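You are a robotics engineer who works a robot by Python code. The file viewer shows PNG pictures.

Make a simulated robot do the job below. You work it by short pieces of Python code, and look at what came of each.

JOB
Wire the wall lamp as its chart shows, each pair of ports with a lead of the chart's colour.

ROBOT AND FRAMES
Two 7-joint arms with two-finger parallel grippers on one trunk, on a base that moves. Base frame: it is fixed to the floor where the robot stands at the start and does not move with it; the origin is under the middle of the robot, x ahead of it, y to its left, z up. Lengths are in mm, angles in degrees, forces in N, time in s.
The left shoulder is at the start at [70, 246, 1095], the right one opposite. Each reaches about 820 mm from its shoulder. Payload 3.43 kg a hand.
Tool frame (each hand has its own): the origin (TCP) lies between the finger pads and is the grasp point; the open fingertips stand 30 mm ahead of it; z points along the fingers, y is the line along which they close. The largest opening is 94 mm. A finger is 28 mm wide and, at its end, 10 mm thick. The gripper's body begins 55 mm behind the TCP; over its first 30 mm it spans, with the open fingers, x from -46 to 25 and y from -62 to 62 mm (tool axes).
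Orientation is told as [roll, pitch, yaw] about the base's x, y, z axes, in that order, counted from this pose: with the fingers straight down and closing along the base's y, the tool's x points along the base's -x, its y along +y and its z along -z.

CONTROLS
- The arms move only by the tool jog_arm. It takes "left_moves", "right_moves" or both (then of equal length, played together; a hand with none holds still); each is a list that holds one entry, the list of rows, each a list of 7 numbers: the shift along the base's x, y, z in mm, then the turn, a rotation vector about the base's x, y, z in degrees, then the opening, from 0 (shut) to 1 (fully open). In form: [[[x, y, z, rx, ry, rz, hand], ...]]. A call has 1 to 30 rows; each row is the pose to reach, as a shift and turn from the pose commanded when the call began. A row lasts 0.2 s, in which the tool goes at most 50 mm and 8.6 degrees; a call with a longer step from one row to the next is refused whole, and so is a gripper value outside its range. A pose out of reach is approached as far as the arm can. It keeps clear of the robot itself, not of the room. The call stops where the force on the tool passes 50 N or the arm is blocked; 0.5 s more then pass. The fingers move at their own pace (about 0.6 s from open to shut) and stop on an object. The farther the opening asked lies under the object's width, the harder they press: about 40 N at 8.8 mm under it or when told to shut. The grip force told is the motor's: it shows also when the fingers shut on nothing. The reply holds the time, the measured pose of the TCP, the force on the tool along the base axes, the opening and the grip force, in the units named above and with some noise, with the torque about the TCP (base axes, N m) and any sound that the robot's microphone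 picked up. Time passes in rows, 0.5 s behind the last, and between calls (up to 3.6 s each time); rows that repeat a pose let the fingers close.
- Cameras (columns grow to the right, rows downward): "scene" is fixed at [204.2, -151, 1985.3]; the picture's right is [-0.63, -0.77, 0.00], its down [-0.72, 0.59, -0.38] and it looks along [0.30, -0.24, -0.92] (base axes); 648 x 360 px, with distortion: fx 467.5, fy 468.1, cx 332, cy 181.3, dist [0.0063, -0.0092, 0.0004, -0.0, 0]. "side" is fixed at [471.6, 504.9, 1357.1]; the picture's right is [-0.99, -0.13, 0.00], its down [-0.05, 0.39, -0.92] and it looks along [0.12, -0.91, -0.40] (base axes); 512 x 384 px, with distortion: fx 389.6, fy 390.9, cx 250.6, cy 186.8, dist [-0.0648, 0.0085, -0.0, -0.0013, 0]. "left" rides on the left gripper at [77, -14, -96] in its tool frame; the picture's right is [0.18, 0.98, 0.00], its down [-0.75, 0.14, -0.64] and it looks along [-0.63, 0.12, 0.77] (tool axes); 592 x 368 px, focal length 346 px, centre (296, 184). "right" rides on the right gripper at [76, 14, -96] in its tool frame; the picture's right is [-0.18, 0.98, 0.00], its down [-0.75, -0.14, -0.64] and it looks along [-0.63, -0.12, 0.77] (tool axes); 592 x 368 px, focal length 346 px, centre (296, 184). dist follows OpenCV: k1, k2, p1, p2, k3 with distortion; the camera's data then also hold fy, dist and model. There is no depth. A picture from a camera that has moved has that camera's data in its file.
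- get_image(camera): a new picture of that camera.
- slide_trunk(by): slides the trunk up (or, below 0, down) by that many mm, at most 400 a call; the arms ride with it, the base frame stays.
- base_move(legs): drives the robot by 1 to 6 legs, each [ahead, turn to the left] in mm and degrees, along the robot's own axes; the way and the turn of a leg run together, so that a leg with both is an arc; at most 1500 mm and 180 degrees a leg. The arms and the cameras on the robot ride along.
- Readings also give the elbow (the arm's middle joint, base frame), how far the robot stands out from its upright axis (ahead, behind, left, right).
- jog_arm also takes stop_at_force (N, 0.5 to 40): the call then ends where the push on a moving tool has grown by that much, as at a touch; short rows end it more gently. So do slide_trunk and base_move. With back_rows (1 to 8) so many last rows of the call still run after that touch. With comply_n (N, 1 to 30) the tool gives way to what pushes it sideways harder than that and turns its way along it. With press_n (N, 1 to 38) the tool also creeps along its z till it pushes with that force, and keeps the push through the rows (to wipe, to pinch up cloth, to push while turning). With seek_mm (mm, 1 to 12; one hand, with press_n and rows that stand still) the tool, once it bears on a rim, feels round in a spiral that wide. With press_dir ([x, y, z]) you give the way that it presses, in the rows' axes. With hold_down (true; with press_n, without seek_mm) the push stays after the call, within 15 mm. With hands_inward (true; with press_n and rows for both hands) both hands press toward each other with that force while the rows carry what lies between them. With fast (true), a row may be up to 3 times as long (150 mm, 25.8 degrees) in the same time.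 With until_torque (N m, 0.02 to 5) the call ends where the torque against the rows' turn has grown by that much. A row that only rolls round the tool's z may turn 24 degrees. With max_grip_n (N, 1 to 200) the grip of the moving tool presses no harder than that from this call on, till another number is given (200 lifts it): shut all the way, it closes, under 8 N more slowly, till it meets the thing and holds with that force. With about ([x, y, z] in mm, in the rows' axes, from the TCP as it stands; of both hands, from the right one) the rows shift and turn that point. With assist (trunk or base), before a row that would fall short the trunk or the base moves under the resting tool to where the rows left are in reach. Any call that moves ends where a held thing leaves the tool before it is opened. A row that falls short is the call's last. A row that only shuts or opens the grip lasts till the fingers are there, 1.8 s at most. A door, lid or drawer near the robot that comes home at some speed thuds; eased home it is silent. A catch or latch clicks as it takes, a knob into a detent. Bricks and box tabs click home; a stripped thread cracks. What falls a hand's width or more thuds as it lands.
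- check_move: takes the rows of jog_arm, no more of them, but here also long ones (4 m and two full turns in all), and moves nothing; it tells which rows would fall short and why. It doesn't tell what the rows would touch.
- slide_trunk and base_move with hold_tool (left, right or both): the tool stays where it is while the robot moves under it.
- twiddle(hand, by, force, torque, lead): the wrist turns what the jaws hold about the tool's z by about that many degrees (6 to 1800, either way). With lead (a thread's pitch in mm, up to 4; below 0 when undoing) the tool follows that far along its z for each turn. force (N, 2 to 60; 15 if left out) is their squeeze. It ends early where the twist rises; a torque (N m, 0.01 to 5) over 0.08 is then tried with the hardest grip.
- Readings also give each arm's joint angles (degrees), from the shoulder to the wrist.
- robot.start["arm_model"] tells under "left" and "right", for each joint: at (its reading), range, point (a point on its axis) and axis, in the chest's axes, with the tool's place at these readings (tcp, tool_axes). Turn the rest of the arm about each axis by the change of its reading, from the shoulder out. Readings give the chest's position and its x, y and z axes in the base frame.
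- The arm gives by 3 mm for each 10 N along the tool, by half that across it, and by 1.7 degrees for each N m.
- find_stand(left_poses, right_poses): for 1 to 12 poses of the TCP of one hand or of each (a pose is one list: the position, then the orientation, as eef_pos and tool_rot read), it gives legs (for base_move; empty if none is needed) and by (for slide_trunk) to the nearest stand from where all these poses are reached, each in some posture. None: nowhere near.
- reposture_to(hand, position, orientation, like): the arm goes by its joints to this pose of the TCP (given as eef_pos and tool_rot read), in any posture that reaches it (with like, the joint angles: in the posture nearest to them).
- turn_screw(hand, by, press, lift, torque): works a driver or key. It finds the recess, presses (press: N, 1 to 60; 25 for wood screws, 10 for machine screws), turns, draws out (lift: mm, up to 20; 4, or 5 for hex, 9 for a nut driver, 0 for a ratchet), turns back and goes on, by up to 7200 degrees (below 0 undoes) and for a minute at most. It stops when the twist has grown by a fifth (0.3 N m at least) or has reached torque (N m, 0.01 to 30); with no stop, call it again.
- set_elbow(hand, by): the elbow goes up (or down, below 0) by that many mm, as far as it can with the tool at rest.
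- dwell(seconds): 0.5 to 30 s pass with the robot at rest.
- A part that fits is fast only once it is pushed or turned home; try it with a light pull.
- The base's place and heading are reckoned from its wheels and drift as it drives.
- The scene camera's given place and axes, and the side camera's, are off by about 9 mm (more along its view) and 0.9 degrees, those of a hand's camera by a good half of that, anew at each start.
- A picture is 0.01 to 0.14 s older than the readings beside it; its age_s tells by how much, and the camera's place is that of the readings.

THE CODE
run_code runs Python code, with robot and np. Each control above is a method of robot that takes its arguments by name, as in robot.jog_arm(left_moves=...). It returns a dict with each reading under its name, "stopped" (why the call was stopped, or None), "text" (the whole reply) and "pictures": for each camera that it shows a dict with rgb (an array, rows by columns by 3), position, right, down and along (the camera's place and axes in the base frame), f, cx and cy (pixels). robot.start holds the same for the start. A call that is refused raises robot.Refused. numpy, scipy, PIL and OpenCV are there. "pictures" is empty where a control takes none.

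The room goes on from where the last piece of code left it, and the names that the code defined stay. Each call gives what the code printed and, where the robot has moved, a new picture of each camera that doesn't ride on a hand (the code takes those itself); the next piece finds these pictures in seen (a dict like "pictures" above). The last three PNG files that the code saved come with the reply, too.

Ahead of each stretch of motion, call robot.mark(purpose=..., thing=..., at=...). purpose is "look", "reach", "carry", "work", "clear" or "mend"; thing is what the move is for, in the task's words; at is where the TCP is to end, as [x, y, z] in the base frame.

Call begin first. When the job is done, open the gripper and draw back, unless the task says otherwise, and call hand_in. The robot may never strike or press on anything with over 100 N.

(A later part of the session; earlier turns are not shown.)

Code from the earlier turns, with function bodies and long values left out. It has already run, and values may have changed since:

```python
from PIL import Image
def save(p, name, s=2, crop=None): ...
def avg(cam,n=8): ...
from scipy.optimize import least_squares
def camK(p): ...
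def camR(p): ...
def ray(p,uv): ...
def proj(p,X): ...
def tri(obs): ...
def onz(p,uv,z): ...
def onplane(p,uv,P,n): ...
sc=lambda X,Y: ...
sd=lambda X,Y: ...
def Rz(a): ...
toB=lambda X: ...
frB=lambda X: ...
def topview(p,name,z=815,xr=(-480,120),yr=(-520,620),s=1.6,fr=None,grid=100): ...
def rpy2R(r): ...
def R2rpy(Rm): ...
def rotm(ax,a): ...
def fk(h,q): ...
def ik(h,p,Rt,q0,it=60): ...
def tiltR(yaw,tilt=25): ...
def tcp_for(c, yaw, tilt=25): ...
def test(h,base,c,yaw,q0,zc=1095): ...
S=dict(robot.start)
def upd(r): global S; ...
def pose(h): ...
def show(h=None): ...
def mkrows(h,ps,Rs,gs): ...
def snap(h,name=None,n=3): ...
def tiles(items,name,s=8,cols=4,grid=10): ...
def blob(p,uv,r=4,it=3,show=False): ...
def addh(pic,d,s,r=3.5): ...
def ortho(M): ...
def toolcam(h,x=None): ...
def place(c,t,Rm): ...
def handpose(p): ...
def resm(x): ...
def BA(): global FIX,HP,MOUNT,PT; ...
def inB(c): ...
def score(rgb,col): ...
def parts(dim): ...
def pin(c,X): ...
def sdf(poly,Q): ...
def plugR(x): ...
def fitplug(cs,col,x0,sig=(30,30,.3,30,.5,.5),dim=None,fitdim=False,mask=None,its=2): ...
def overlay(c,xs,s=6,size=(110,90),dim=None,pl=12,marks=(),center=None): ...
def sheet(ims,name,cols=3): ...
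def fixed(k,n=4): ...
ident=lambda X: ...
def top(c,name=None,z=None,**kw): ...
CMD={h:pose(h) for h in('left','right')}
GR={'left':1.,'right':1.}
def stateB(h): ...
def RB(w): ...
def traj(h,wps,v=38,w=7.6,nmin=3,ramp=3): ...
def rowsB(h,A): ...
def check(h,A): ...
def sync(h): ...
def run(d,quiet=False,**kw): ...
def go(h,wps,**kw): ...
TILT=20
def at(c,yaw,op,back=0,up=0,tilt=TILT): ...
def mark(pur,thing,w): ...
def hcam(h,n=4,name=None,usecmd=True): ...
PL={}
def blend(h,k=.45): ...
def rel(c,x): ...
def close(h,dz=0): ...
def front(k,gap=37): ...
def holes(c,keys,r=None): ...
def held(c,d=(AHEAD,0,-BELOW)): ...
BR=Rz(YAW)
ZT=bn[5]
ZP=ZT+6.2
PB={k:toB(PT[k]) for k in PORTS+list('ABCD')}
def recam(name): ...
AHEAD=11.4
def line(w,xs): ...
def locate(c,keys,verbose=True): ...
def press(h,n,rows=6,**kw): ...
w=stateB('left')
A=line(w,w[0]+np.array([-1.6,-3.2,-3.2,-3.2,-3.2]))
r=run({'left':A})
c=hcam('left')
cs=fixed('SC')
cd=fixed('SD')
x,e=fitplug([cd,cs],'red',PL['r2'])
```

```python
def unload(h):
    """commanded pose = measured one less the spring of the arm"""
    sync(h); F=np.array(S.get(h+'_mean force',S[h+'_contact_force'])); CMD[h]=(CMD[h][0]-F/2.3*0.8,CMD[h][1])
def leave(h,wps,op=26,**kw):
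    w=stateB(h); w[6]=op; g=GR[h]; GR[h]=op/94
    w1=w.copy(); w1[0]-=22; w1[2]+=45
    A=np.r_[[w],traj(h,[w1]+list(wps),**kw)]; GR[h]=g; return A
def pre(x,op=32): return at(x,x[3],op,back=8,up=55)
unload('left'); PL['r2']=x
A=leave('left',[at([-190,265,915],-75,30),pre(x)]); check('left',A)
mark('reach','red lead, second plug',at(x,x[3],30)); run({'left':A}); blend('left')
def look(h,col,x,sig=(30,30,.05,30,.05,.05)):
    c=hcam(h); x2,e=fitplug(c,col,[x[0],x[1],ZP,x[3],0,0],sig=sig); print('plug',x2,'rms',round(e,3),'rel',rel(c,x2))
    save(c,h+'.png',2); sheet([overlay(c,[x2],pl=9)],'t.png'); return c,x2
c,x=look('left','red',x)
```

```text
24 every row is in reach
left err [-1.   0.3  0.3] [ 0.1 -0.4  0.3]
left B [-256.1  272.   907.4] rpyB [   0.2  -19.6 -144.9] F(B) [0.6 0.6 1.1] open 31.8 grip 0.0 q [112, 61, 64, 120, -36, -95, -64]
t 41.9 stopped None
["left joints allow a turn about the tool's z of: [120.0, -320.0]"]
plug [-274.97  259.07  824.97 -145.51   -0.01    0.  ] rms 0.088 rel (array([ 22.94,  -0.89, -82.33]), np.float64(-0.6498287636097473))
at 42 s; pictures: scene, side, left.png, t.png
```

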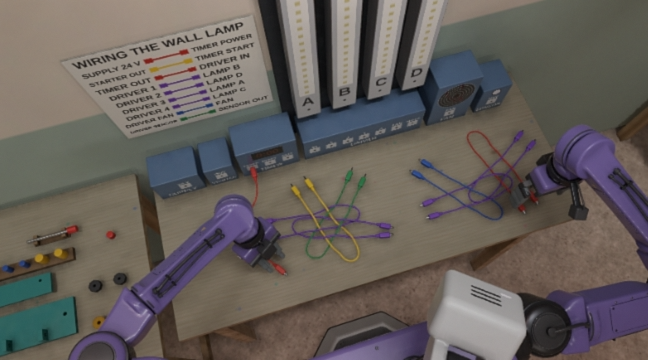

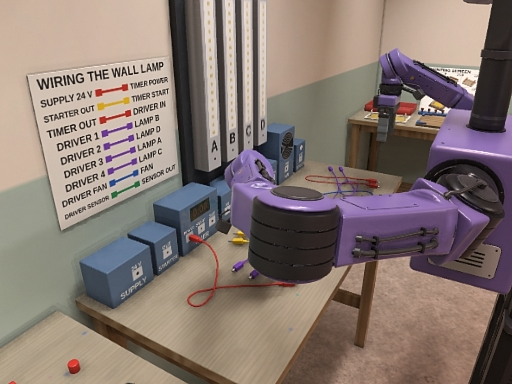

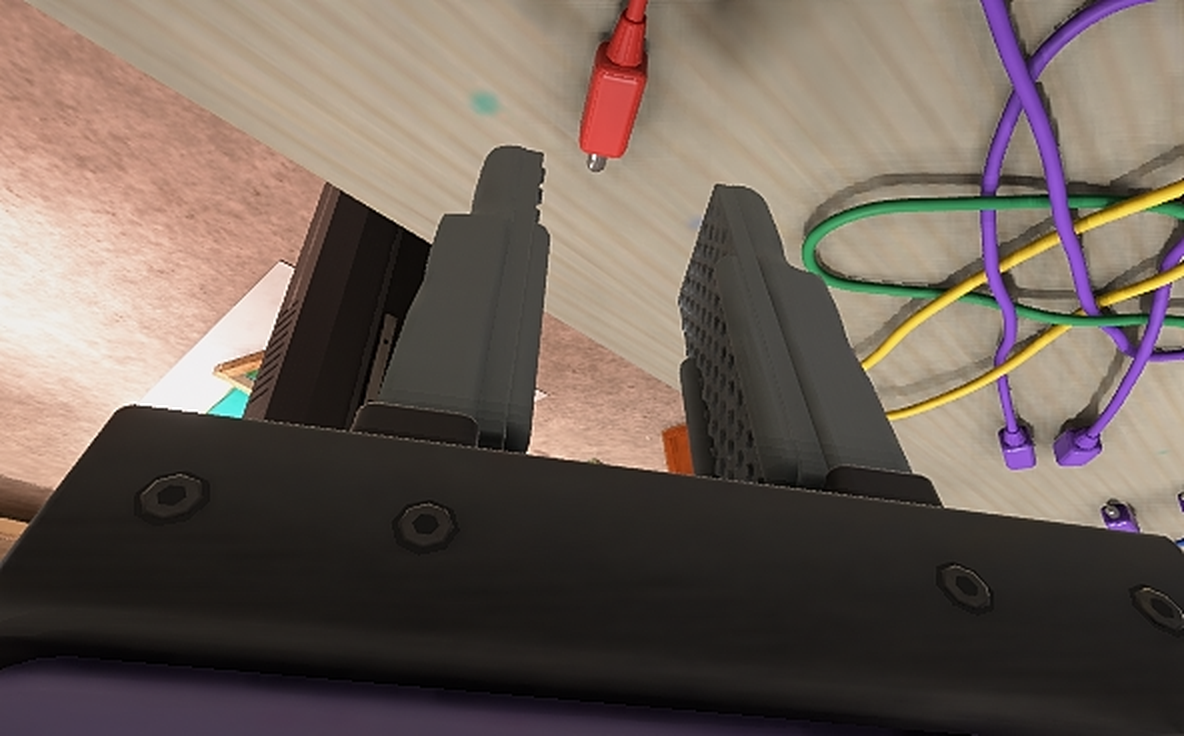

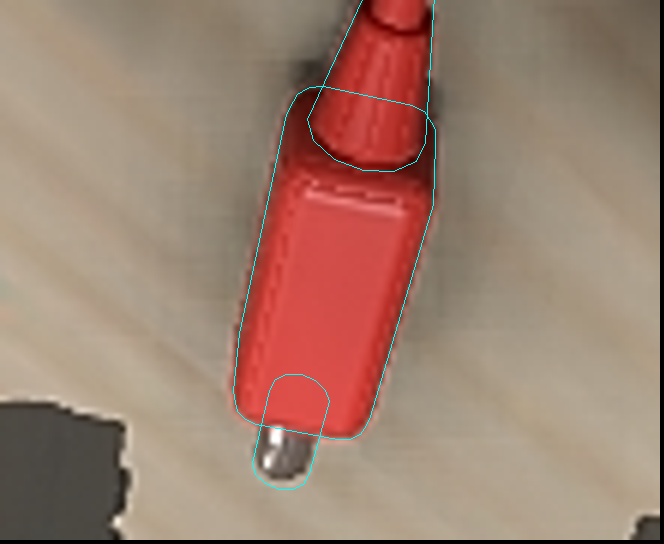

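```python
INH={}
def grab(h,col,x,op=28,ahead=None):
    g=at(x,x[3],op,back=0 if ahead is None else ahead-AHEAD); g1=g.copy(); g1[2]+=22
    go(h,[g1,g],v=20,quiet=True); blend(h)
    c=hcam(h); x2,e=fitplug(c,col,x,sig=(30,30,.3,30,.05,.05)); r_,dy=rel(c,x2); print('before closing: rel',r_.round(2),round(dy,1),'rms',round(e,3),'F',S[h+'_contact_force'],'tcp',c['tcp'])
    im=overlay(c,[x2],pl=9,size=(130,110),s=5)
    INH[h]=r_*[1,0,1]; close(h); blend(h,.3)
    c2=hcam(h); c2['rgb']=(255*(c2['rgb']/255.)**.6).astype(np.uint8)
    sheet([im,overlay(c2,[held(c2,INH[h])],pl=9,size=(130,110),s=5)],'g.png')
    return 9<S[h+'_opening']<14.5
def lift(h,dz=30,dyaw=0):
    w=stateB(h); w[2]+=dz; w[3]+=dyaw; return w
def atport(h,k,gap=37):
    return np.r_[PB[k]+[-gap,0,0]-INH[h],0,TILT,0,0]
def portview(h,k,keys):
    c=hcam(h); t=locate(c,keys); save(c,h+'.png',2)
    c2=dict(c); c2['rgb']=(255*(c['rgb']/255.)**.6).astype(np.uint8); c2['position']=c['position']+t-c['tcp']; c2['tcp']=t
    xh=held(c2,INH[h]); tip=xh[:3]+plugR(xh)[:,0]*22; print('plug',xh,'tip-hole',(tip-PB[k]).round(2))
    sheet([overlay(c2,[xh],pl=9,size=(150,130),s=6,marks=[pin(c2,PB[k])]+[pin(c2,PB[k]+[0,a,b]) for a in(-14,14) for b in(-11.3,11.5)])],'t.png')
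    return c2,tip-PB[k]
if grab('left','red',x):
    tgt=atport('left','supply')
    A=traj('left',[lift('left',30,8),at([-225,375,905],-72,0),at([-95,438,882],-8,0),tgt],v=32,w=7)
    mark('carry','red lead',tgt); run({'left':A}); blend('left')
    c,d=portview('left','supply',['starter'])
```

```text
["left joints allow a turn about the tool's z of: [110.0, -330.0]"]
before closing: rel [ 10.1   -0.41 -28.38] -0.1 rms 0.144 F [-0.3, 0.9, 0.2] tcp [-265.87  264.66  853.25]
left err [-1.3  0.2  0.5] [0.2 0.  0.1]
left B [-267.   265.3  853.6] rpyB [  -0.3  -19.9 -145.2] F(B) [-0.3  0.3  0.4] open 11.8 grip 39.6 q [104, 60, 63, 121, -45, -88, -66]
t 44.4 stopped None
["left joints allow a turn about the tool's z of: [110.0, -330.0]"]
left err [-0.6  1.  -2.4] [ 0.4  0.2 -0.2]
left B [-47.7 439.  889.8] rpyB [  0.4 -19.8  -0.3] F(B) [-0.5  0.3 -0.3] open 11.9 grip 40.1 q [109, 62, 61, 94, -73, -71, 52]
t 49.8 stopped None
["left joints allow a turn about the tool's z of: [220.0, -120.0]"]
tcp by holes [-47.41 439.1  890.9 ] shift [ 0.47 -0.08  0.8 ] res [-0.  0.]
plug [-37.39 439.26 862.49  -0.15  -0.16   0.38] tip-hole [-15.49   1.19  -1.36]
at 50 s; pictures: scene, side, g.png, left.png, t.png
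```

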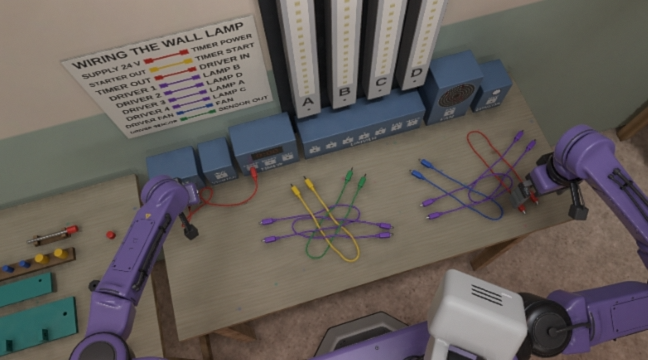

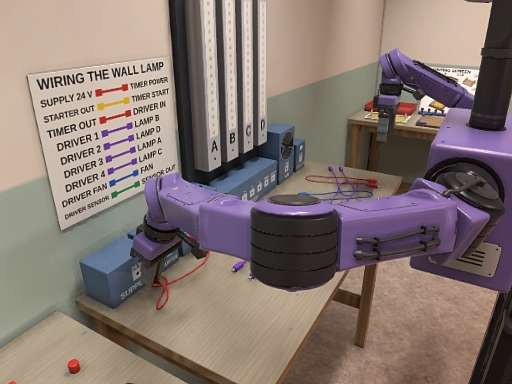

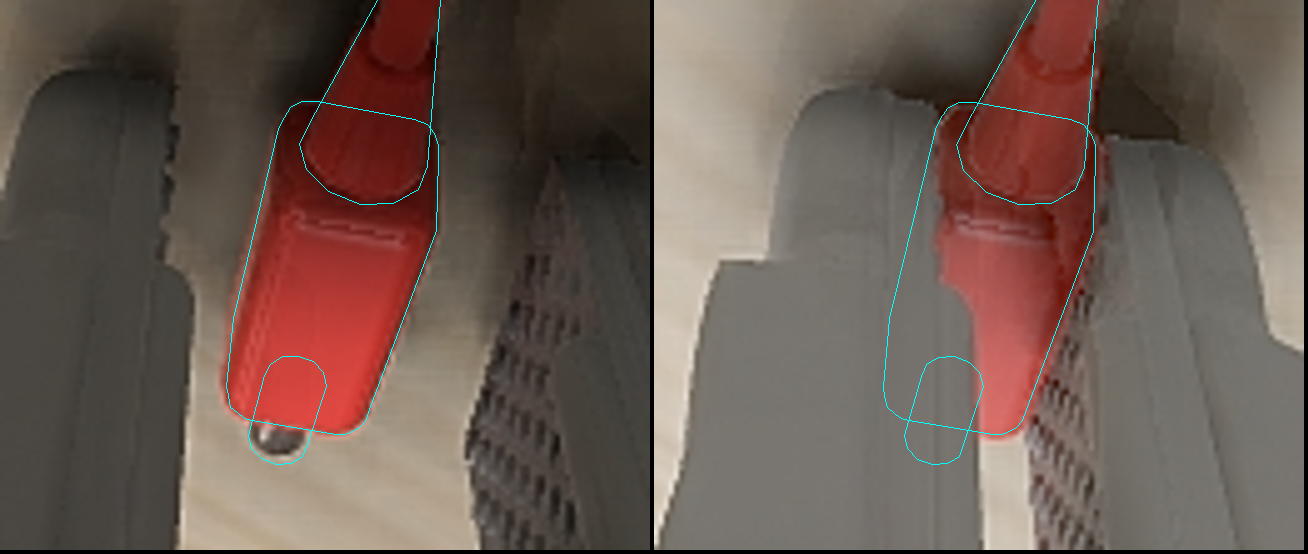

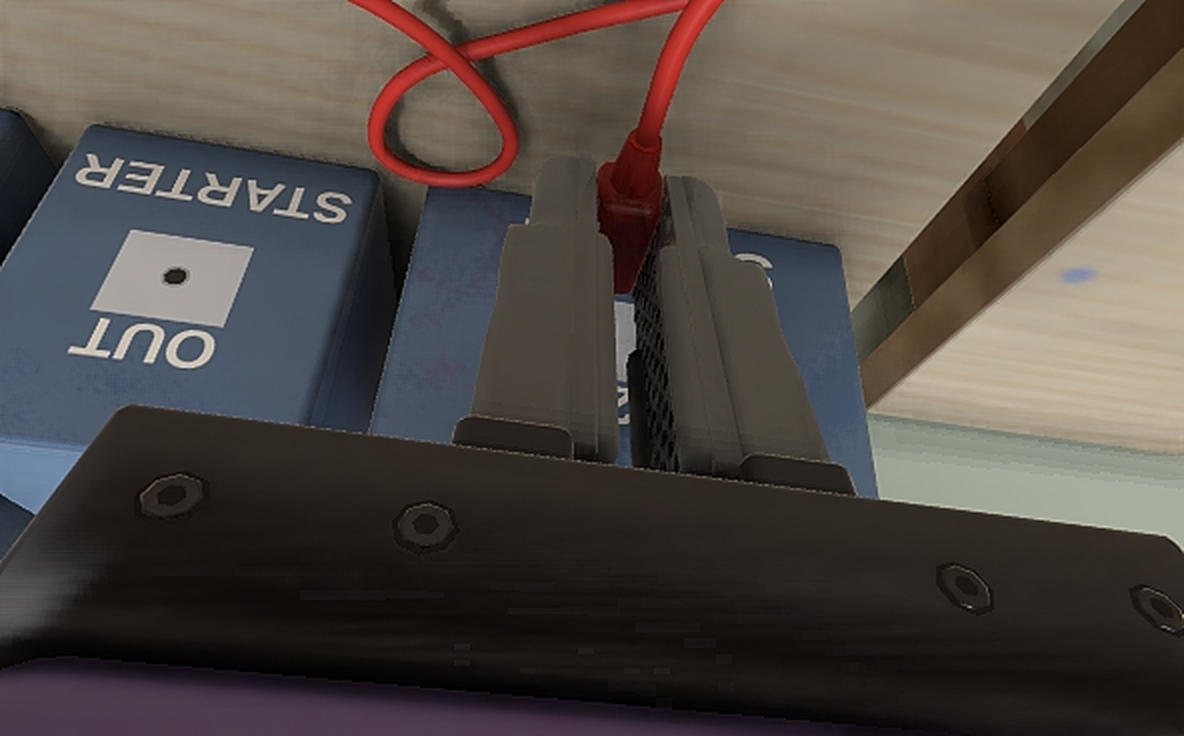

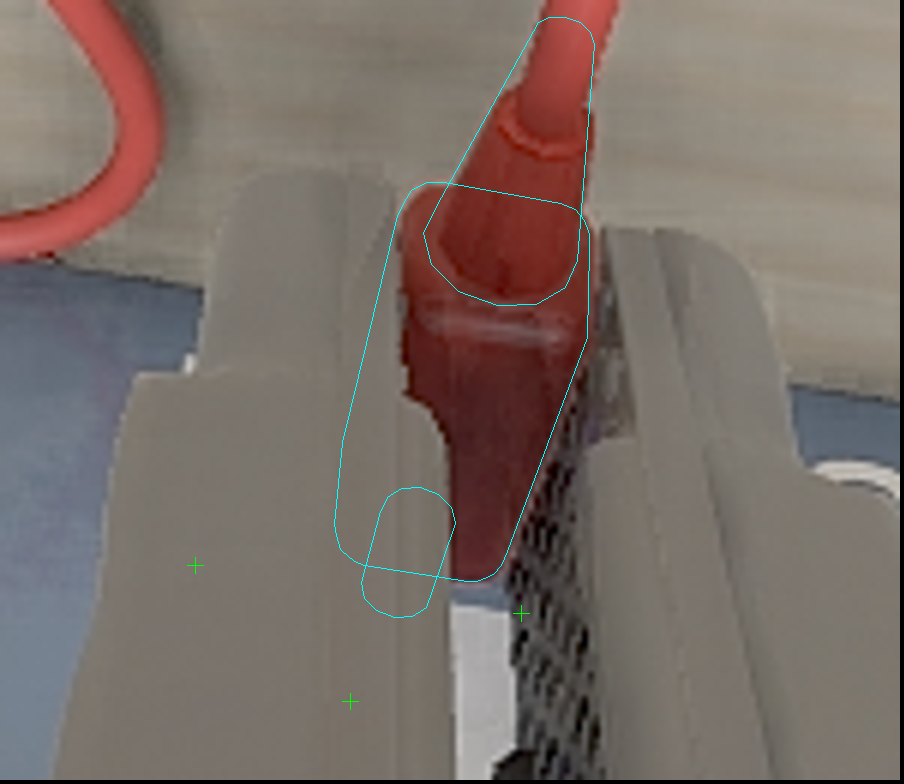

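```python
def insert(h,k,c,d,thing,pl=9,dz=.4,F=18):
    w=stateB(h); e=R2rpy(c['R'])
    w[1]-=d[1]; w[2]-=d[2]+dz
    off=w[0]-c['tcp'][0]; seat=PB[k][0]-INH[h][0]-15.2; x0=w[0]
    xc=seat+off-pl-2.5
    xs=list(np.linspace(x0,xc,4)[1:]) if xc>x0+1 else [x0+.3]*2
    xs+=list(np.arange(xs[-1]+2,seat+off+11,2.))
    mark('work',thing,np.r_[seat,w[1:]])
    r=run({h:line(w,xs)},stop_at_force=F); print('expected seat',round(seat,1)); return r,seat
def pull(h,n=3):
    F=(np.array(S[h+'_contact_force'])@BR)[0]; w=stateB(h); dx=(F-n)/2.3
    r=run({h:line(w,w[0]+np.array([dx/2,dx,dx,dx,dx]))},quiet=True); print('pull force',(np.array(r[h+'_mean force'])@BR).round(1),'X',toB(r[h+'_eef_pos']).round(1)); return r
r,seat=insert('left','supply',c,d,'red lead into SUPPLY 24 V')
c=hcam('left'); t=locate(c,['starter'])
if 'snap' in r['text']:
    pull('left'); c=hcam('left'); t=locate(c,['starter'])
save(c,'left.png',2)
```

```text
left err [-9.6  0.8 -1.2] [0.1 0.9 0.1]
left B [-24.1 438.1 890.9] rpyB [  0.3 -19.   -0.1] F(B) [-6.5  2.5  0.2] open 11.5 grip 39.9 q [108, 57, 61, 86, -69, -71, 49]
t 53.3 stopped stopped in row 14 (left hand): the force on the tool changed by as much as was asked; the commanded pose now lies on the row's line, as far along as the tool got
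["left joints allow a turn about the tool's z of: [220.0, -200.0]", 'heard: snap', "stopped in row 14 (left hand): the force on the tool changed by as much as was asked; the commanded pose now lies on the row's line, as far along as the tool got"]
expected seat -25.2
tcp by holes [-23.75 437.78 891.96] shift [ 0.11 -0.47  0.53] res [-0.  0.]
["left joints allow a turn about the tool's z of: [220.0, -210.0]"]
pull force [ 2.   1.8 -1.4] X [-24.6 438.1 890.5]
tcp by holes [-24.23 437.79 891.6 ] shift [ 0.24 -0.42  0.66] res [-0.  0.]
at 54 s; pictures: scene, side, left.png
```

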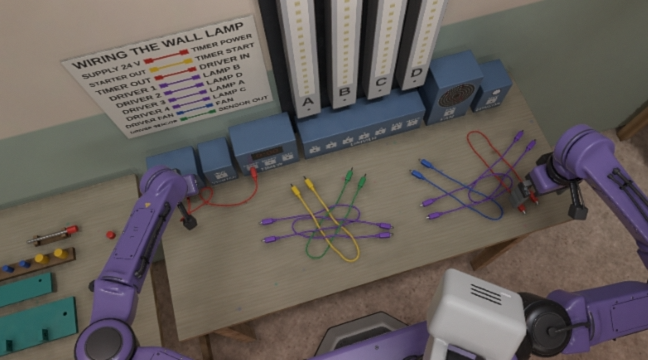

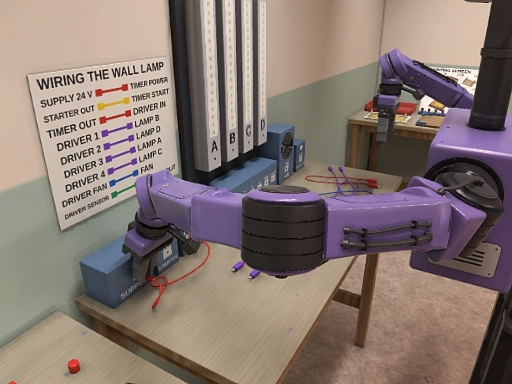

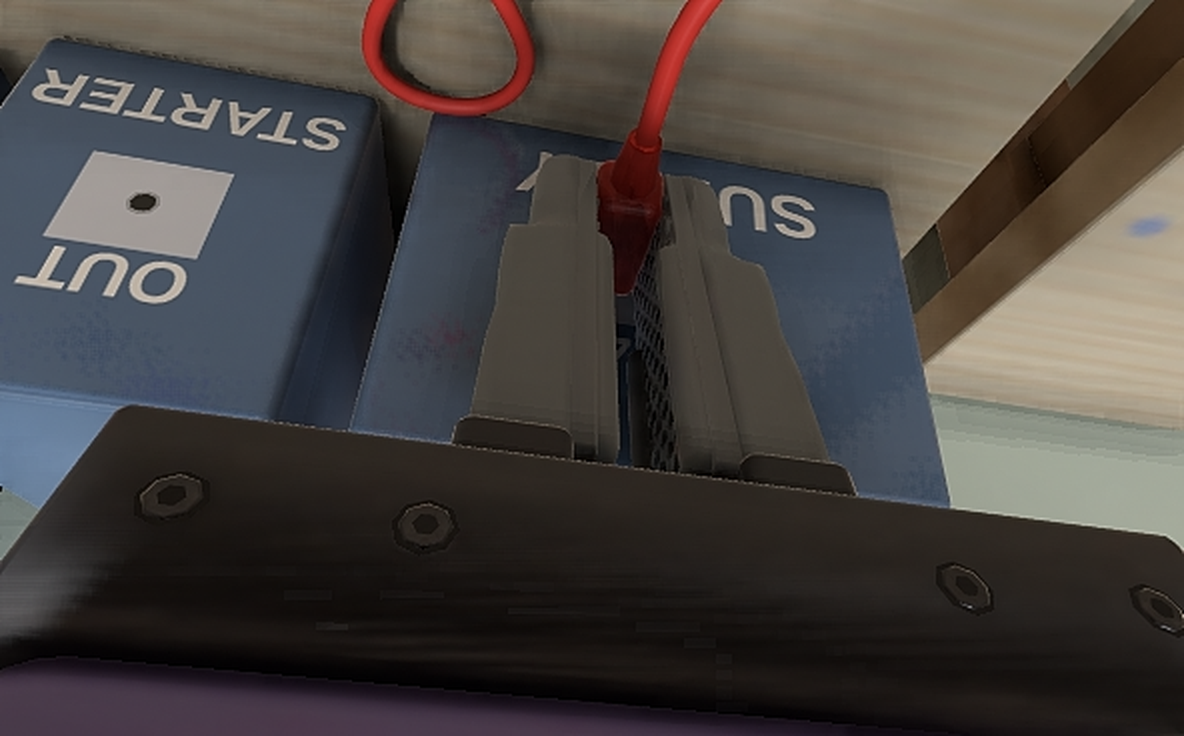

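```python
import time, os, shutil
print(os.cpu_count(), shutil.which('gcc'), shutil.which('cc'))
try:
    import numba; print(numba.__version__)
except Exception as e: print(e)
C={k:inB(v) for k,v in HP.items()}
top(C['R1'],'top.png',xr=(-330,-40),yr=(-70,300),s=4,grid=20,z=ZT+6)
top(C['R2'],'top2.png',xr=(-340,-40),yr=(-530,-110),s=4,grid=20,z=ZT+6)
```

```text
2 None None
No module named 'numba'
at 54 s; pictures: top.png, top2.png
```

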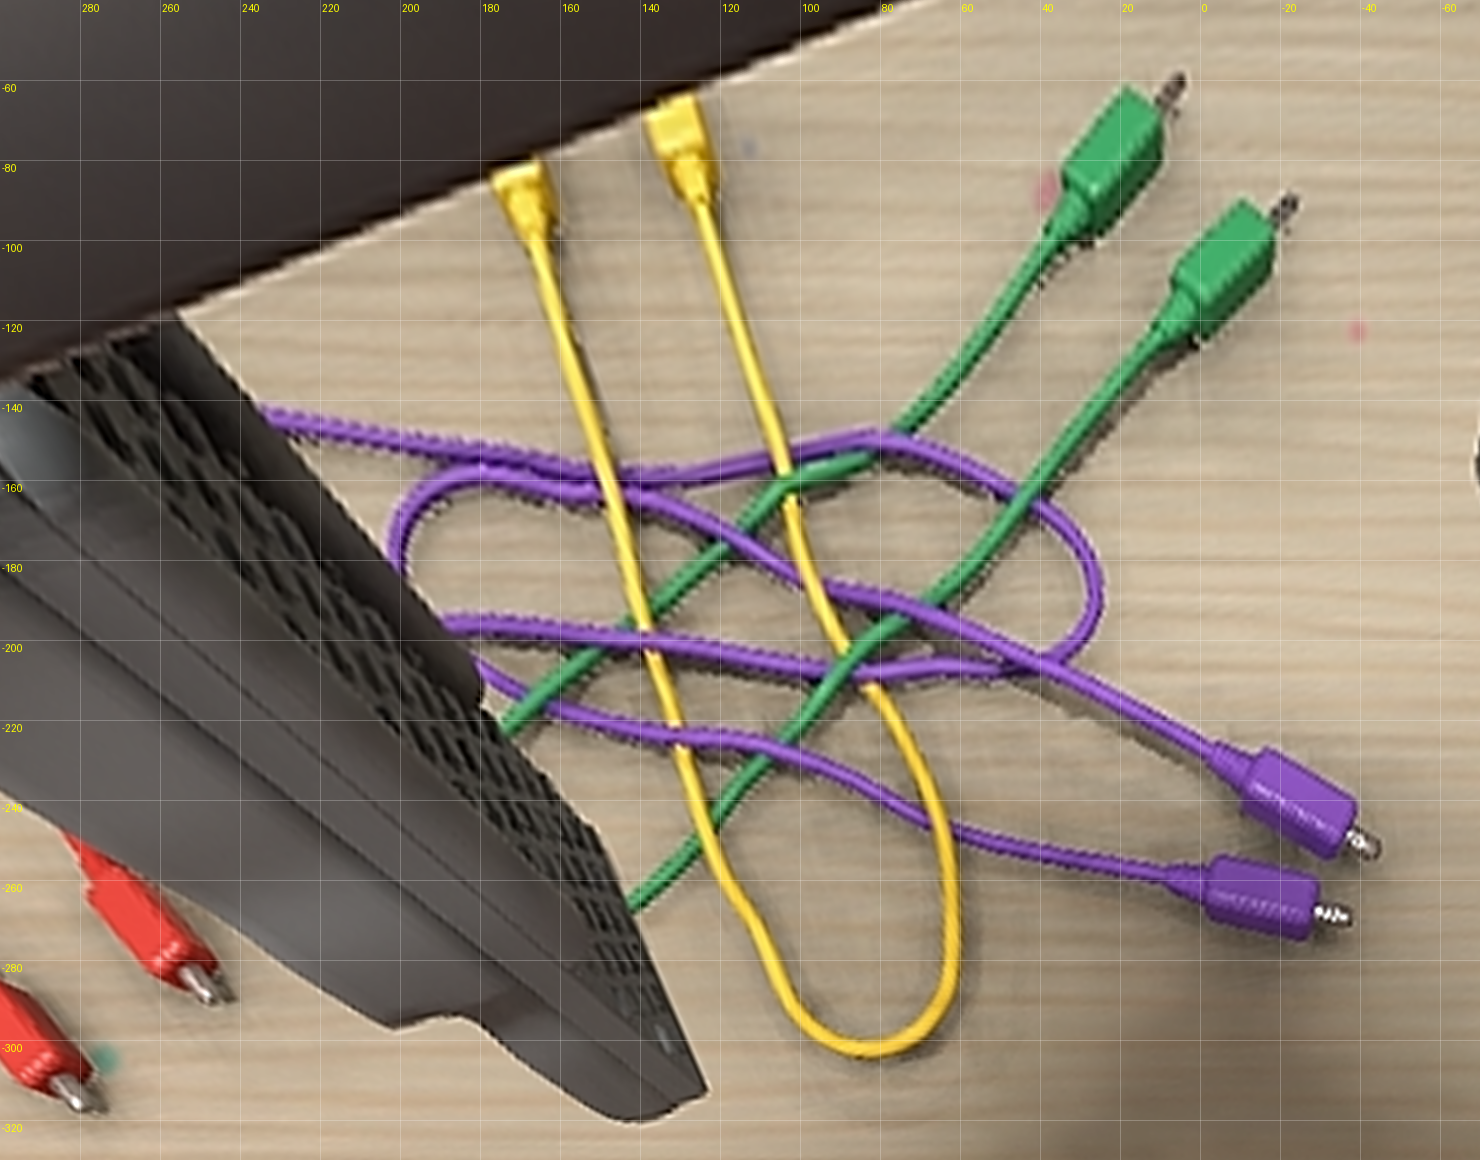

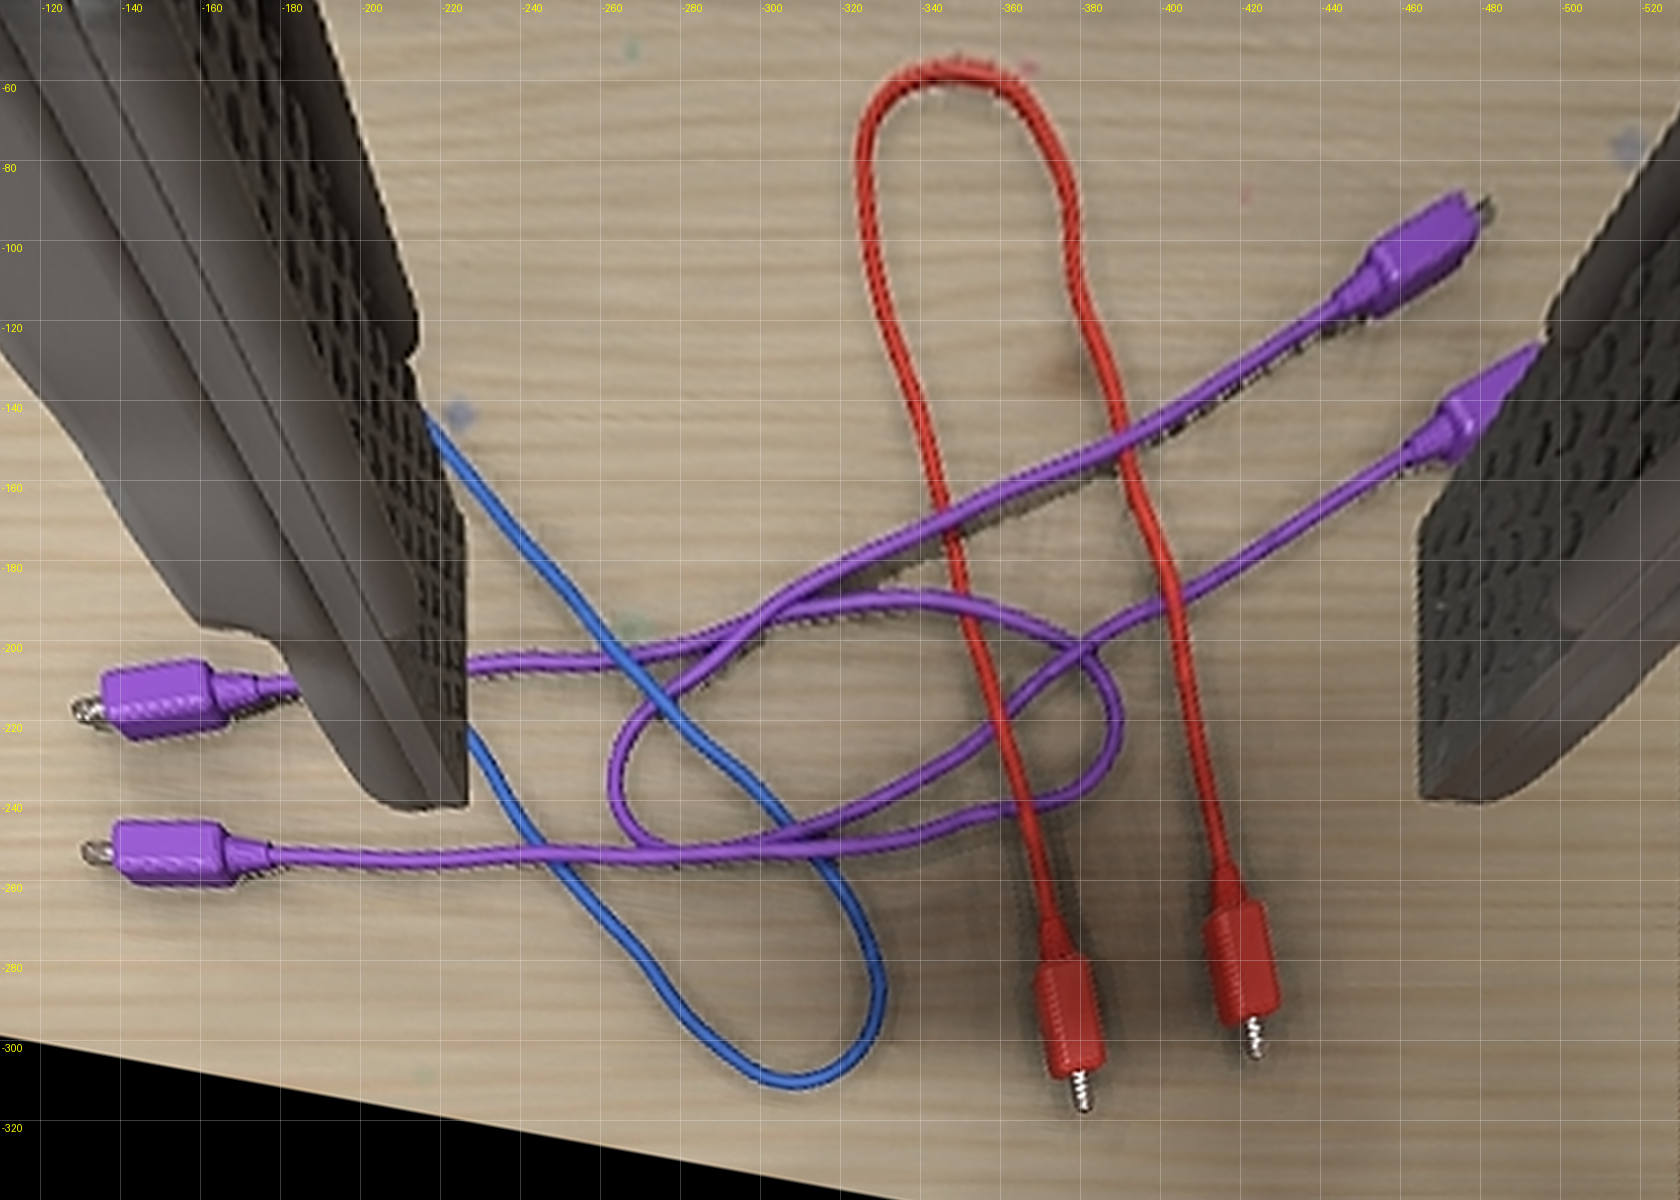

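```python
src=r'''
import numpy as np
from scipy.spatial import cKDTree
from scipy.interpolate import PchipInterpolator, splprep, splev
from PIL import Image, ImageDraw
PORT={'supply':(0,438,45),'starter':(0,343,45),'tpower':(0,261.6,45),'tstart':(0,213.5,45),'tout':(0,165.5,45),'din':(0,92,45),'d1':(0,46,45),'d2':(0,0,45),'d3':(0,-46,45),'d4':(0,-92,45),'dfan':(0,-139,45),'dsens':(0,-184,45),'fan':(0,-291,45),'sensor':(0,-416,45),'A':(38,89,189),'B':(38,-1,189),'C':(38,-91,189),'D':(38,-181,189)}
COL={'y':(230,190,0),'g':(0,150,60),'P1':(150,60,220),'P2':(230,80,200),'P3':(90,40,160),'P4':(190,140,255),'b':(30,90,220),'r':(220,30,30)}
NC=43; N=NC+7
def xings(a,b):
    A=a[:-1,None,:2];dA=np.diff(a[:,:2],axis=0)[:,None];B=b[None,:-1,:2];dB=np.diff(b[:,:2],axis=0)[None]
    cr=lambda u,v:u[...,0]*v[...,1]-u[...,1]*v[...,0]
    den=cr(dA,dB)+1e-12; s=cr(B-A,dB)/den; t=cr(B-A,dA)/den
    i,j=np.nonzero((s>=0)&(s<1)&(t>=0)&(t<1)); return sorted(zip(i+s[i,j],j+t[i,j]))
def build(paths,over):
    X={}
    for k,p in paths.items():
        p=np.array(p,float); d=np.r_[0,np.cumsum(np.linalg.norm(np.diff(p,axis=0),axis=1))]
        tck,_=splprep(p.T,u=d,s=len(p)*.3); q=np.array(splev(np.linspace(0,d[-1],2000),tck)).T
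        s=np.r_[0,np.cumsum(np.linalg.norm(np.diff(q,axis=0),axis=1))]; L=s[-1]
        u=np.r_[8,np.linspace(24,L-24,NC+1),L-8]; c=np.c_[np.interp(u,s,q[:,0]),np.interp(u,s,q[:,1])]
        t0=(q[0]-c[1]);t0/=np.linalg.norm(t0); t1=(q[-1]-c[-2]);t1/=np.linalg.norm(t1)
        c=np.r_[[c[1]+46*t0,c[1]+32*t0,c[1]+16*t0],c[1:-1],[c[-2]+16*t1,c[-2]+32*t1,c[-2]+46*t1]]
        X[k]=np.c_[c,np.full(len(c),6.3)]
    cons=[]
    ks=list(X)
    for ia,a in enumerate(ks):
        for b in ks[ia+1:]:
            xs=xings(X[a],X[b]); o=over.get((a,b),'')
            assert len(xs)==len(o),(a,b,[(X[a][int(i)][:2].round(),) for i,j in xs])
            for (i,j),c in zip(xs,o): cons.append((a,i,b,j) if c=='O' else (b,j,a,i))
    from scipy.optimize import minimize
    idx={k:n*N for n,k in enumerate(ks)}; A=np.zeros((len(cons),N*len(ks)))
    for r,(a,i,b,j) in enumerate(cons):
        for k,u,sg in((a,i,1),(b,j,-1)): A[r,idx[k]+int(u)]+=sg*(1-u%1); A[r,idx[k]+int(u)+1]+=sg*(u%1)
    def f(z):
        Z=z.reshape(-1,N); d=np.diff(Z,2,axis=1); g=np.zeros_like(Z); g[:,:-2]+=2*d; g[:,1:-1]-=4*d; g[:,2:]+=2*d
        v=np.minimum(A@z-5,0); return (d**2).sum()+.05*z.sum()+30*(v**2).sum(), g.ravel()+.05+60*A.T@v
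    lo=np.tile(np.r_[[6.3]*4,[2]*(N-8),[6.3]*4],len(ks))
    z=minimize(f,lo+3,jac=True,bounds=[(l,None) for l in lo],method='L-BFGS-B',options=dict(maxiter=3000)).x
    for k in ks: X[k][:,2]=z[idx[k]:idx[k]+N]
    return X
class Sim:
    def __init__(s,X,B,mu=.5,muc=.4,EI=3e-5,mp=7e-3,l0=None):
        s.keys=list(X); s.B=B; s.K=len(s.keys); x=np.array([X[k] for k in s.keys])/1000
        s.x=np.ascontiguousarray(np.tile(x.reshape(-1,3),(B,1)).T); s.v=np.zeros_like(s.x); n=s.x.shape[1]; s.n=n
        per=lambda a:np.repeat(np.broadcast_to(np.array(a,float),(B,)),s.K*N)
        j=np.arange(n)%N; s.j=j; s.scn=np.arange(n)//(N*s.K)
        e=np.diff(s.x,axis=1); s.l0=np.linalg.norm(e,axis=0); s.ev=(j[:-1]!=N-1)*1.
        if l0 is not None: s.l0=np.where((j[:-1]>=3)&(j[:-1]<N-4),l0/1000/NC,s.l0)
        jj=np.minimum(j,N-1-j); s.m=np.where(jj==0,6e-4,np.where(jj<3,per(mp)/2,np.where(jj==3,6e-4,2e-4)))
        s.rn=np.where((jj==1)|(jj==2),6.2e-3,np.where(jj==0,2.7e-3,1.9e-3))
        je=np.minimum(j,N-2-j)[:-1]; s.re=np.where(je==1,6.4e-3,np.where(je==0,2.7e-3,np.where(je==2,3.8e-3,2e-3)))
        s.kb=(np.where(jj==0,0,np.where(jj<3,.12,per(EI)/.0105)))[1:-1]
        s.mu=per(mu); s.muc=per(muc); s.fix=np.zeros(n,bool); s.dt=2.4e-4; s.seat={}; s.T=np.zeros(n-1)
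    def nodes(s,b,plug):
        k,e=plug; o=(b*s.K+s.keys.index(k))*N
        return o+(np.arange(4) if e==0 else N-1-np.arange(4))
    def pose(s,b,plug):
        p=s.x[:,s.nodes(b,plug)].T*1000; d=p[0]-p[3]; d/=np.linalg.norm(d)
        return np.r_[(p[1]+p[2])/2,np.degrees(np.arctan2(d[1],d[0])),np.degrees(np.arcsin(d[2]))]
    def pairs(s):
        mid=(s.x[:,1:]+s.x[:,:-1]).T/2; ok=np.nonzero(s.ev)[0]; q=mid[ok].copy(); q[:,2]+=s.scn[ok]*3
        P=ok[cKDTree(q).query_pairs(.026,output_type='ndarray')]; a,b=P.T
        k=(a//N!=b//N)|(abs(a-b)>3); s.a,s.b=a[k],b[k]
        d=s.near()[3]; k=d<s.re[s.a]+s.re[s.b]+.0035; s.a,s.b=s.a[k],s.b[k]; s.rr=s.re[s.a]+s.re[s.b]; s.ii=np.r_[s.a,s.a+1,s.b,s.b+1]
    def near(s):
        p=s.x[:,s.a];u=s.x[:,s.a+1]-p;q=s.x[:,s.b];v=s.x[:,s.b+1]-q;r=p-q
        dot=lambda a,b:np.einsum('ij,ij->j',a,b)
        A,E,Bq,Cq,F=dot(u,u),dot(v,v),dot(u,v),dot(u,r),dot(v,r)
        a=np.clip((Bq*F-Cq*E)/(A*E-Bq*Bq+1e-16),0,1); t=np.clip((Bq*a+F)/E,0,1); a=np.clip((Bq*t-Cq)/A,0,1)
        w=r+a*u-t*v; d=np.sqrt(dot(w,w))+1e-9; return a,t,w/d,d
    def step(s):
        x,v,dt=s.x,s.v,s.dt; dot=lambda a,b:np.einsum('ij,ij->j',a,b)
        e=x[:,1:]-x[:,:-1]; l=np.sqrt(dot(e,e))+1e-9; t=e/l; dv=v[:,1:]-v[:,:-1]
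        s.T=1300*(l-s.l0)*s.ev; G=t*s.T+.02*dv*s.ev
        c=dot(t[:,:-1],t[:,1:]); kb=s.kb*(1+3*(1-c))
        G[:,:-1]-=kb/l[:-1]*(t[:,1:]-c*t[:,:-1]); G[:,1:]-=kb/l[1:]*(t[:,:-1]-c*t[:,1:])
        f=np.zeros_like(x); f[:,:-1]+=G; f[:,1:]-=G
        if len(s.a):
            a,b,n,d=s.near(); fn=np.maximum(s.rr-d,0)*500*(1+np.maximum(s.rr-d,0)*700)
            vr=v[:,s.a]*(1-a)+v[:,s.a+1]*a-v[:,s.b]*(1-b)-v[:,s.b+1]*b; vn=dot(vr,n); vt=vr-vn*n; sp=np.sqrt(dot(vt,vt))+1e-9
            F=n*(fn-.05*vn*(fn>0))-vt*np.minimum(.3,s.muc[s.a]*fn/sp)
            W=np.concatenate([F*(1-a),F*a,-F*(1-b),-F*b],1)
            for k in range(3): f[k]+=np.bincount(s.ii,W[k],s.n)
        v+=f*(dt/s.m); v[2]-=9.81*dt; v*=1-4*dt
        need=np.maximum((s.rn-x[2])/dt-v[2],0)*((x[0]>-.372)&(x[2]>-.01)); v[2]+=need
        sp=np.sqrt(v[0]**2+v[1]**2)+1e-12; v[:2]*=np.maximum(1-s.mu*need/sp,0)
        lim=np.where(x[2]<.1,0,.038)-s.rn; v[0]=np.minimum(v[0],np.maximum((lim-x[0])/dt,-.3))
        v[:,s.fix]=s.vf[:,s.fix] if hasattr(s,'vf') else 0
        x+=v*dt
    def settle(s,T=.4):
        s.vf=np.zeros_like(s.x)
        for i in range(int(T/s.dt)):
            if i%16==0: s.pairs()
            s.step()
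    def move(s,moves,speed=190):
        """moves: per scenario None or (plug, port or (x,y,yaw), vias)"""
        tr=[];info=[]
        for b,m in enumerate(moves):
            if m is None: info.append(None); continue
            plug,port,vias=m; p=s.pose(b,plug); ii=s.nodes(b,plug)
            o=s.x[:,(s.scn==b)&(np.arange(s.n)//N!=ii[0]//N)].T*1000; dd=np.linalg.norm(o[:,:2]-p[:2],axis=1); clear=dd.min()
            if isinstance(port,str):
                P=np.array(PORT[port],float); end=[np.r_[P+[-75,0,15],0,0],np.r_[P+[-14,0,0],0,0]]
            else: end=[np.r_[port[0],port[1],40,port[2],0],np.r_[port[0],port[1],6.5,port[2],0]]
            W=[p,p+[0,0,30,0,-p[4]]]+[np.r_[q[:3],np.nan,q[3] if len(q)>3 else 0] for q in vias]
            if not vias: W.append(np.r_[(p[:2]+end[0][:2])/2,max(85,end[0][2]*.8),np.nan,0])
            W=np.array(W+end); u=np.r_[0,np.cumsum(np.linalg.norm(np.diff(W[:,:3],axis=0),axis=1)+5)]/speed
            k=np.isnan(W[:,3]); W[k,3]=np.interp(u[k],u[~k],W[~k,3]); u[2:]*=max(1,abs(W[0,3]-W[-1,3])/90/u[-1])
            tr.append((b,ii,PchipInterpolator(u,W),u[-1],isinstance(port,str))); s.fix[ii]=True; info.append([p.round(),round(clear),0])
        T=max(t[3] for t in tr)+.15; s.vf=np.zeros_like(s.x); h=16*s.dt; Tf=np.zeros(s.n-1)
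        for i in range(int(T/h)):
            for b,ii,F,te,_ in tr:
                w=F(min((i+1)*h,te)); y,pt=np.radians(w[3:]); d=np.array([np.cos(y)*np.cos(pt),np.sin(y)*np.cos(pt),np.sin(pt)])
                s.vf[:,ii]=((w[:3]+np.outer([22,8,-8,-24],d)).T/1000-s.x[:,ii])/h
            s.pairs()
            for _ in range(16): s.step()
            Tf+=.05*(s.T*((s.j>3)&(s.j<N-5))[:-1]-Tf); mx=np.r_[Tf,0].reshape(s.B,-1).max(1)
            for b,*_ in tr: info[b][2]=round(max(info[b][2],mx[b]),2)
        for b,ii,F,te,st in tr:
            if not st: s.fix[ii]=False
        s.settle(.15); return info
    def draw(s,b,sc=.62,yr=(-540,400),title=''):
        im=Image.new('RGB',(int((yr[1]-yr[0])*sc),int(440*sc)),(235,228,210)); D=ImageDraw.Draw(im); f=lambda p:((yr[1]-p[1])*sc,(45-p[0])*sc)
        D.line([f((0,999)),f((0,-999))],fill=(90,120,160)); D.line([f((-372,999)),f((-372,-999))],fill=(120,80,40))
        x=s.x[:,s.scn==b].T.reshape(s.K,N,3)*1000; seg=[((x[k,i,2]+x[k,i+1,2]),k,i) for k in range(s.K) for i in range(N-1)]
        for _,k,i in sorted(seg):
            D.line([f(x[k,i]),f(x[k,i+1])],fill=COL[s.keys[k]] if i not in(0,N-2) else(60,60,60),width=max(2,int(round(s.re[i]*2000*sc))))
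        D.text((2,im.height-12),title,fill=0); return im
LEFT={'y':[(-80,170),(-130,156),(-160,147.5),(-194,139.5),(-225,130),(-248,122),(-275,110),(-295,98),(-302,83),(-297,69),(-280,62),(-260,62),(-246,65),(-225,73),(-209,83),(-185,98),(-160,103),(-130,112),(-95,123),(-70,130)],
'g':[(-81,22),(-100,36),(-130,59),(-150,79),(-161,101),(-176,118),(-193,140),(-200,148),(-216,165),(-228,181),(-245,187),(-262,180),(-270,162),(-266,142),(-248,122),(-227,105),(-208,92),(-191,68),(-164,43),(-140,23),(-109,-5)],
'P1':[(-141,261),(-144,230),(-149,190),(-156,148),(-156,125),(-152,104),(-149,78),(-164,43),(-176,29),(-190,26),(-205,39),(-208,60),(-208,86),(-201,139),(-195,190),(-191,230),(-189,266)],
'P2':[(-241,-24),(-226,2),(-206,40),(-191,68),(-185,98),(-176,118),(-164,147),(-159,175),(-164,194),(-178,201),(-195,193),(-216,165),(-225,130),(-227,105),(-238,80),(-246,65),(-256,30),(-264,-15)]}
OL={('y','g'):'OOUU',('y','P1'):'OUUO',('y','P2'):'OUOO',('g','P1'):'UUOO',('g','P2'):'UOUU',('P1','P2'):'UO'}
RIGHT={'b':[(-130,-151),(-160,-173),(-208,-214),(-224,-228),(-253,-246),(-280,-270),(-303,-293),(-311,-309),(-303,-324),(-288,-330),(-270,-324),(-252,-312),(-215,-275),(-205,-265),(-175,-241),(-144,-216),(-109,-186)],
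'r':[(-293,-377),(-265,-371),(-241,-366),(-219,-360),(-192,-351),(-169,-346),(-140,-339),(-100,-327),(-72,-328),(-58,-348),(-68,-369),(-95,-378),(-120,-382),(-150,-390),(-188,-403),(-230,-411),(-280,-420)],
'P3':[(-215,-151),(-211,-180),(-208,-214),(-205,-265),(-197,-297),(-190,-330),(-192,-351),(-202,-381),(-218,-389),(-236,-382),(-242,-366),(-251,-335),(-254,-312),(-255,-280),(-254,-246),(-255,-205),(-253,-152)],
'P4':[(-103,-466),(-120,-440),(-150,-390),(-169,-346),(-185,-312),(-197,-297),(-215,-275),(-233,-263),(-246,-269),(-249,-285),(-245,-307),(-235,-337),(-219,-360),(-202,-381),(-188,-403),(-160,-452),(-140,-484)]}
OR={('b','P3'):'UUUO',('b','P4'):'UO',('r','P3'):'OU',('r','P4'):'OUUO',('P3','P4'):'UU'}
PLG={'y1':('y',0),'y2':('y',1),'g1':('g',0),'g2':('g',1),'b1':('b',0),'b2':('b',1),'r3':('r',0),'r4':('r',1),**{p+e:(p,i) for p in('P1','P2','P3','P4') for i,e in enumerate('ab')}}
'''
open('cab.py','w').write(src)
import importlib,sys
sys.path.insert(0,os.getcwd()); import cab; importlib.reload(cab)
XL=cab.build(cab.LEFT,cab.OL); XR=cab.build(cab.RIGHT,cab.OR)
print({k:round(np.linalg.norm(np.diff(v[3:-3],axis=0),axis=1).sum()) for k,v in {**XL,**XR}.items()})
s_=cab.Sim({**XL,**XR},1); t0=time.time(); s_.settle(.5); print(time.time()-t0, s_.x[2].max())
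s_.draw(0,1.6).save('sim.png')
```

```text
{'y': 456, 'g': 469, 'P1': 459, 'P2': 453, 'b': 460, 'r': 449, 'P3': 457, 'P4': 457}
1.6822741031646729 0.009216428103543225
at 54 s; pictures: sim.png
```

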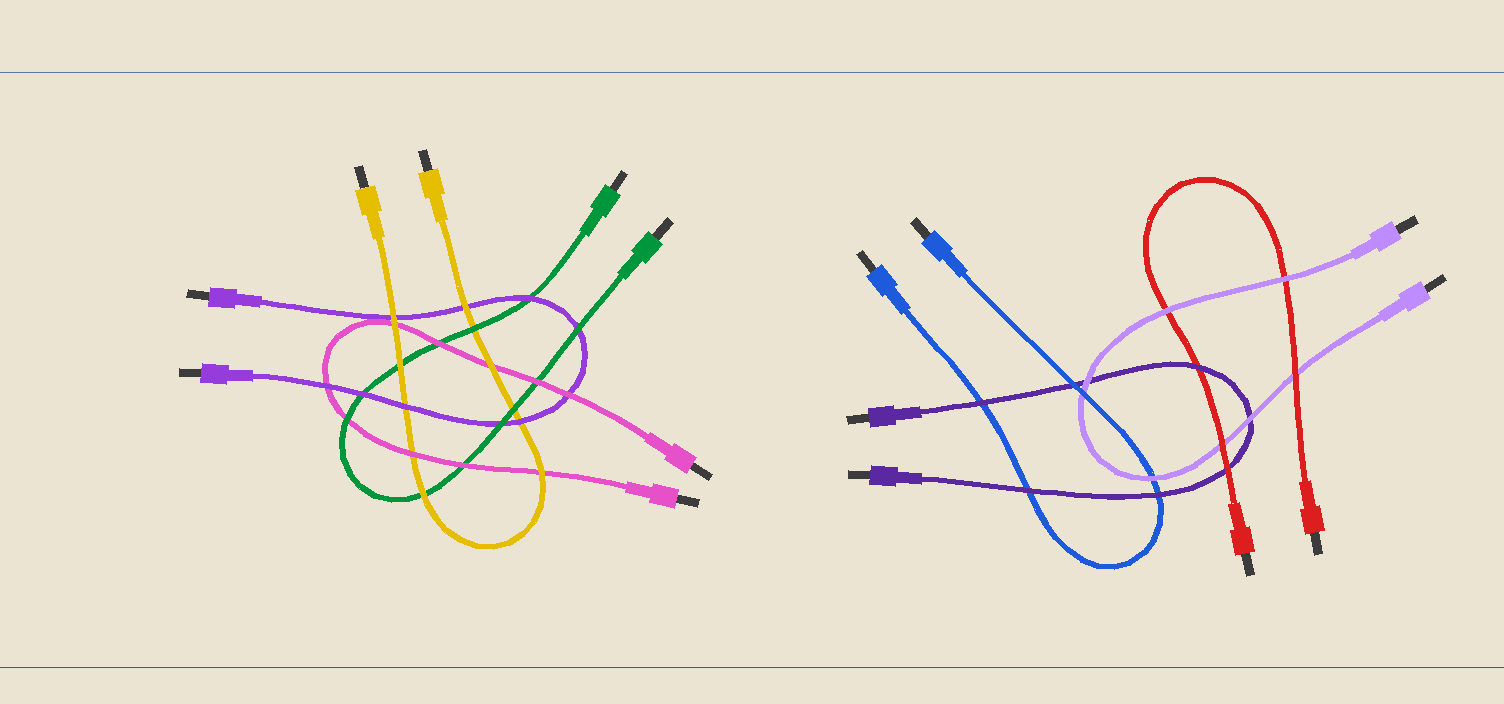

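```python
open('runsim.py','w').write(r'''
import sys,pickle,numpy as np,cab
from PIL import Image
name=sys.argv[1]; J=pickle.load(open(name+'.in','rb')); X=J['X']; seqs=J['seqs']; B=len(seqs)
s=cab.Sim(X,B,mu=J['mu'],muc=J['muc'],EI=J['EI'],mp=J['mp'])
for pl in J.get('fixed',[]):
    for b in range(B): s.fix[s.nodes(b,cab.PLG[pl])]=True
s.settle(.2); n=max(len(q) for q in seqs); ims=[[] for _ in seqs]; log=[[] for _ in seqs]; st=[]
for i in range(n):
    mv=[(cab.PLG[q[i][0]],q[i][1],q[i][2] if len(q[i])>2 else []) if i<len(q) else None for q in seqs]
    inf=s.move(mv); st.append(s.x.copy())
    for b,q in enumerate(seqs):
        if i<len(q):
            log[b].append((q[i][:2],inf[b])); ims[b].append(s.draw(b,J.get('sc',.5),J['yr'],'%d: %s>%s T%.2f clr%d'%(b,q[i][0],q[i][1],inf[b][2],inf[b][1])))
    pickle.dump((ims,log,st,i+1==n),open(name+'.out','wb'))
''')
import subprocess,pickle
def launch(name,X,seqs,mu=.7,muc=.4,EI=1.4e-5,mp=7e-3,yr=(-480,400),**kw):
    pickle.dump(dict(X=X,seqs=seqs,mu=mu,muc=muc,EI=EI,mp=mp,yr=yr,**kw),open(name+'.in','wb'))
    if os.path.exists(name+'.out'): os.remove(name+'.out')
    return subprocess.Popen([sys.executable,'runsim.py',name],env={**os.environ,'OMP_NUM_THREADS':'1','OPENBLAS_NUM_THREADS':'1'},stderr=open(name+'.err','w'))
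def parse(t): return [tuple(a.split('>')) for a in t.split()]
def result(name,rows=None,out=None,cols=4):
    ims,log,st,done=pickle.load(open(name+'.out','rb')); print(name,'done' if done else len(st))
    for b,l in enumerate(log): print(b,' '.join('%s>%s[T%.1f c%d]'%(a[0],a[1],i[2],i[1]) for a,i in l))
    if out:
        L=[]
        for b in (rows if rows is not None else range(len(ims))): L+=ims[b]+[Image.new('RGB',(1,1))]*((-len(ims[b]))%cols)
        sheet(L,out,cols)
    return ims,log,st
Q=[parse(t) for t in['y1>starter y2>tstart g2>sensor g1>dsens P1b>d1 P1a>B P2a>d3 P2b>A',
'g2>sensor g1>dsens y1>starter y2>tstart P1b>d1 P1a>B P2a>d3 P2b>A',
'y1>starter y2>tstart P1b>d1 P1a>B P2a>d4 P2b>C g2>dsens g1>sensor',
'P2a>d4 P2b>C P1b>d1 P1a>B y1>starter y2>tstart g2>dsens g1>sensor']]
pr=[launch('a',XL,Q,muc=.3),launch('b',XL,Q,muc=.8)]
time.sleep(50); print(open('a.err').read()); result('a');
```

```text
a 5
0 y1>starter[T0.1 c73] y2>tstart[T0.2 c84] g2>sensor[T0.6 c64] g1>dsens[T0.1 c2] P1b>d1[T0.0 c98]
1 g2>sensor[T0.3 c67] g1>dsens[T0.3 c14] y1>starter[T0.4 c14] y2>tstart[T3.7 c11] P1b>d1[T0.1 c57]
2 y1>starter[T0.1 c73] y2>tstart[T0.2 c84] P1b>d1[T0.1 c58] P1a>B[T0.2 c11] P2a>d4[T0.2 c103]
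3 P2a>d4[T0.1 c76] P2b>C[T0.2 c71] P1b>d1[T0.1 c142] P1a>B[T0.1 c100] y1>starter[T0.3 c95]
at 54 s; pictures: none, as the robot has not moved
```

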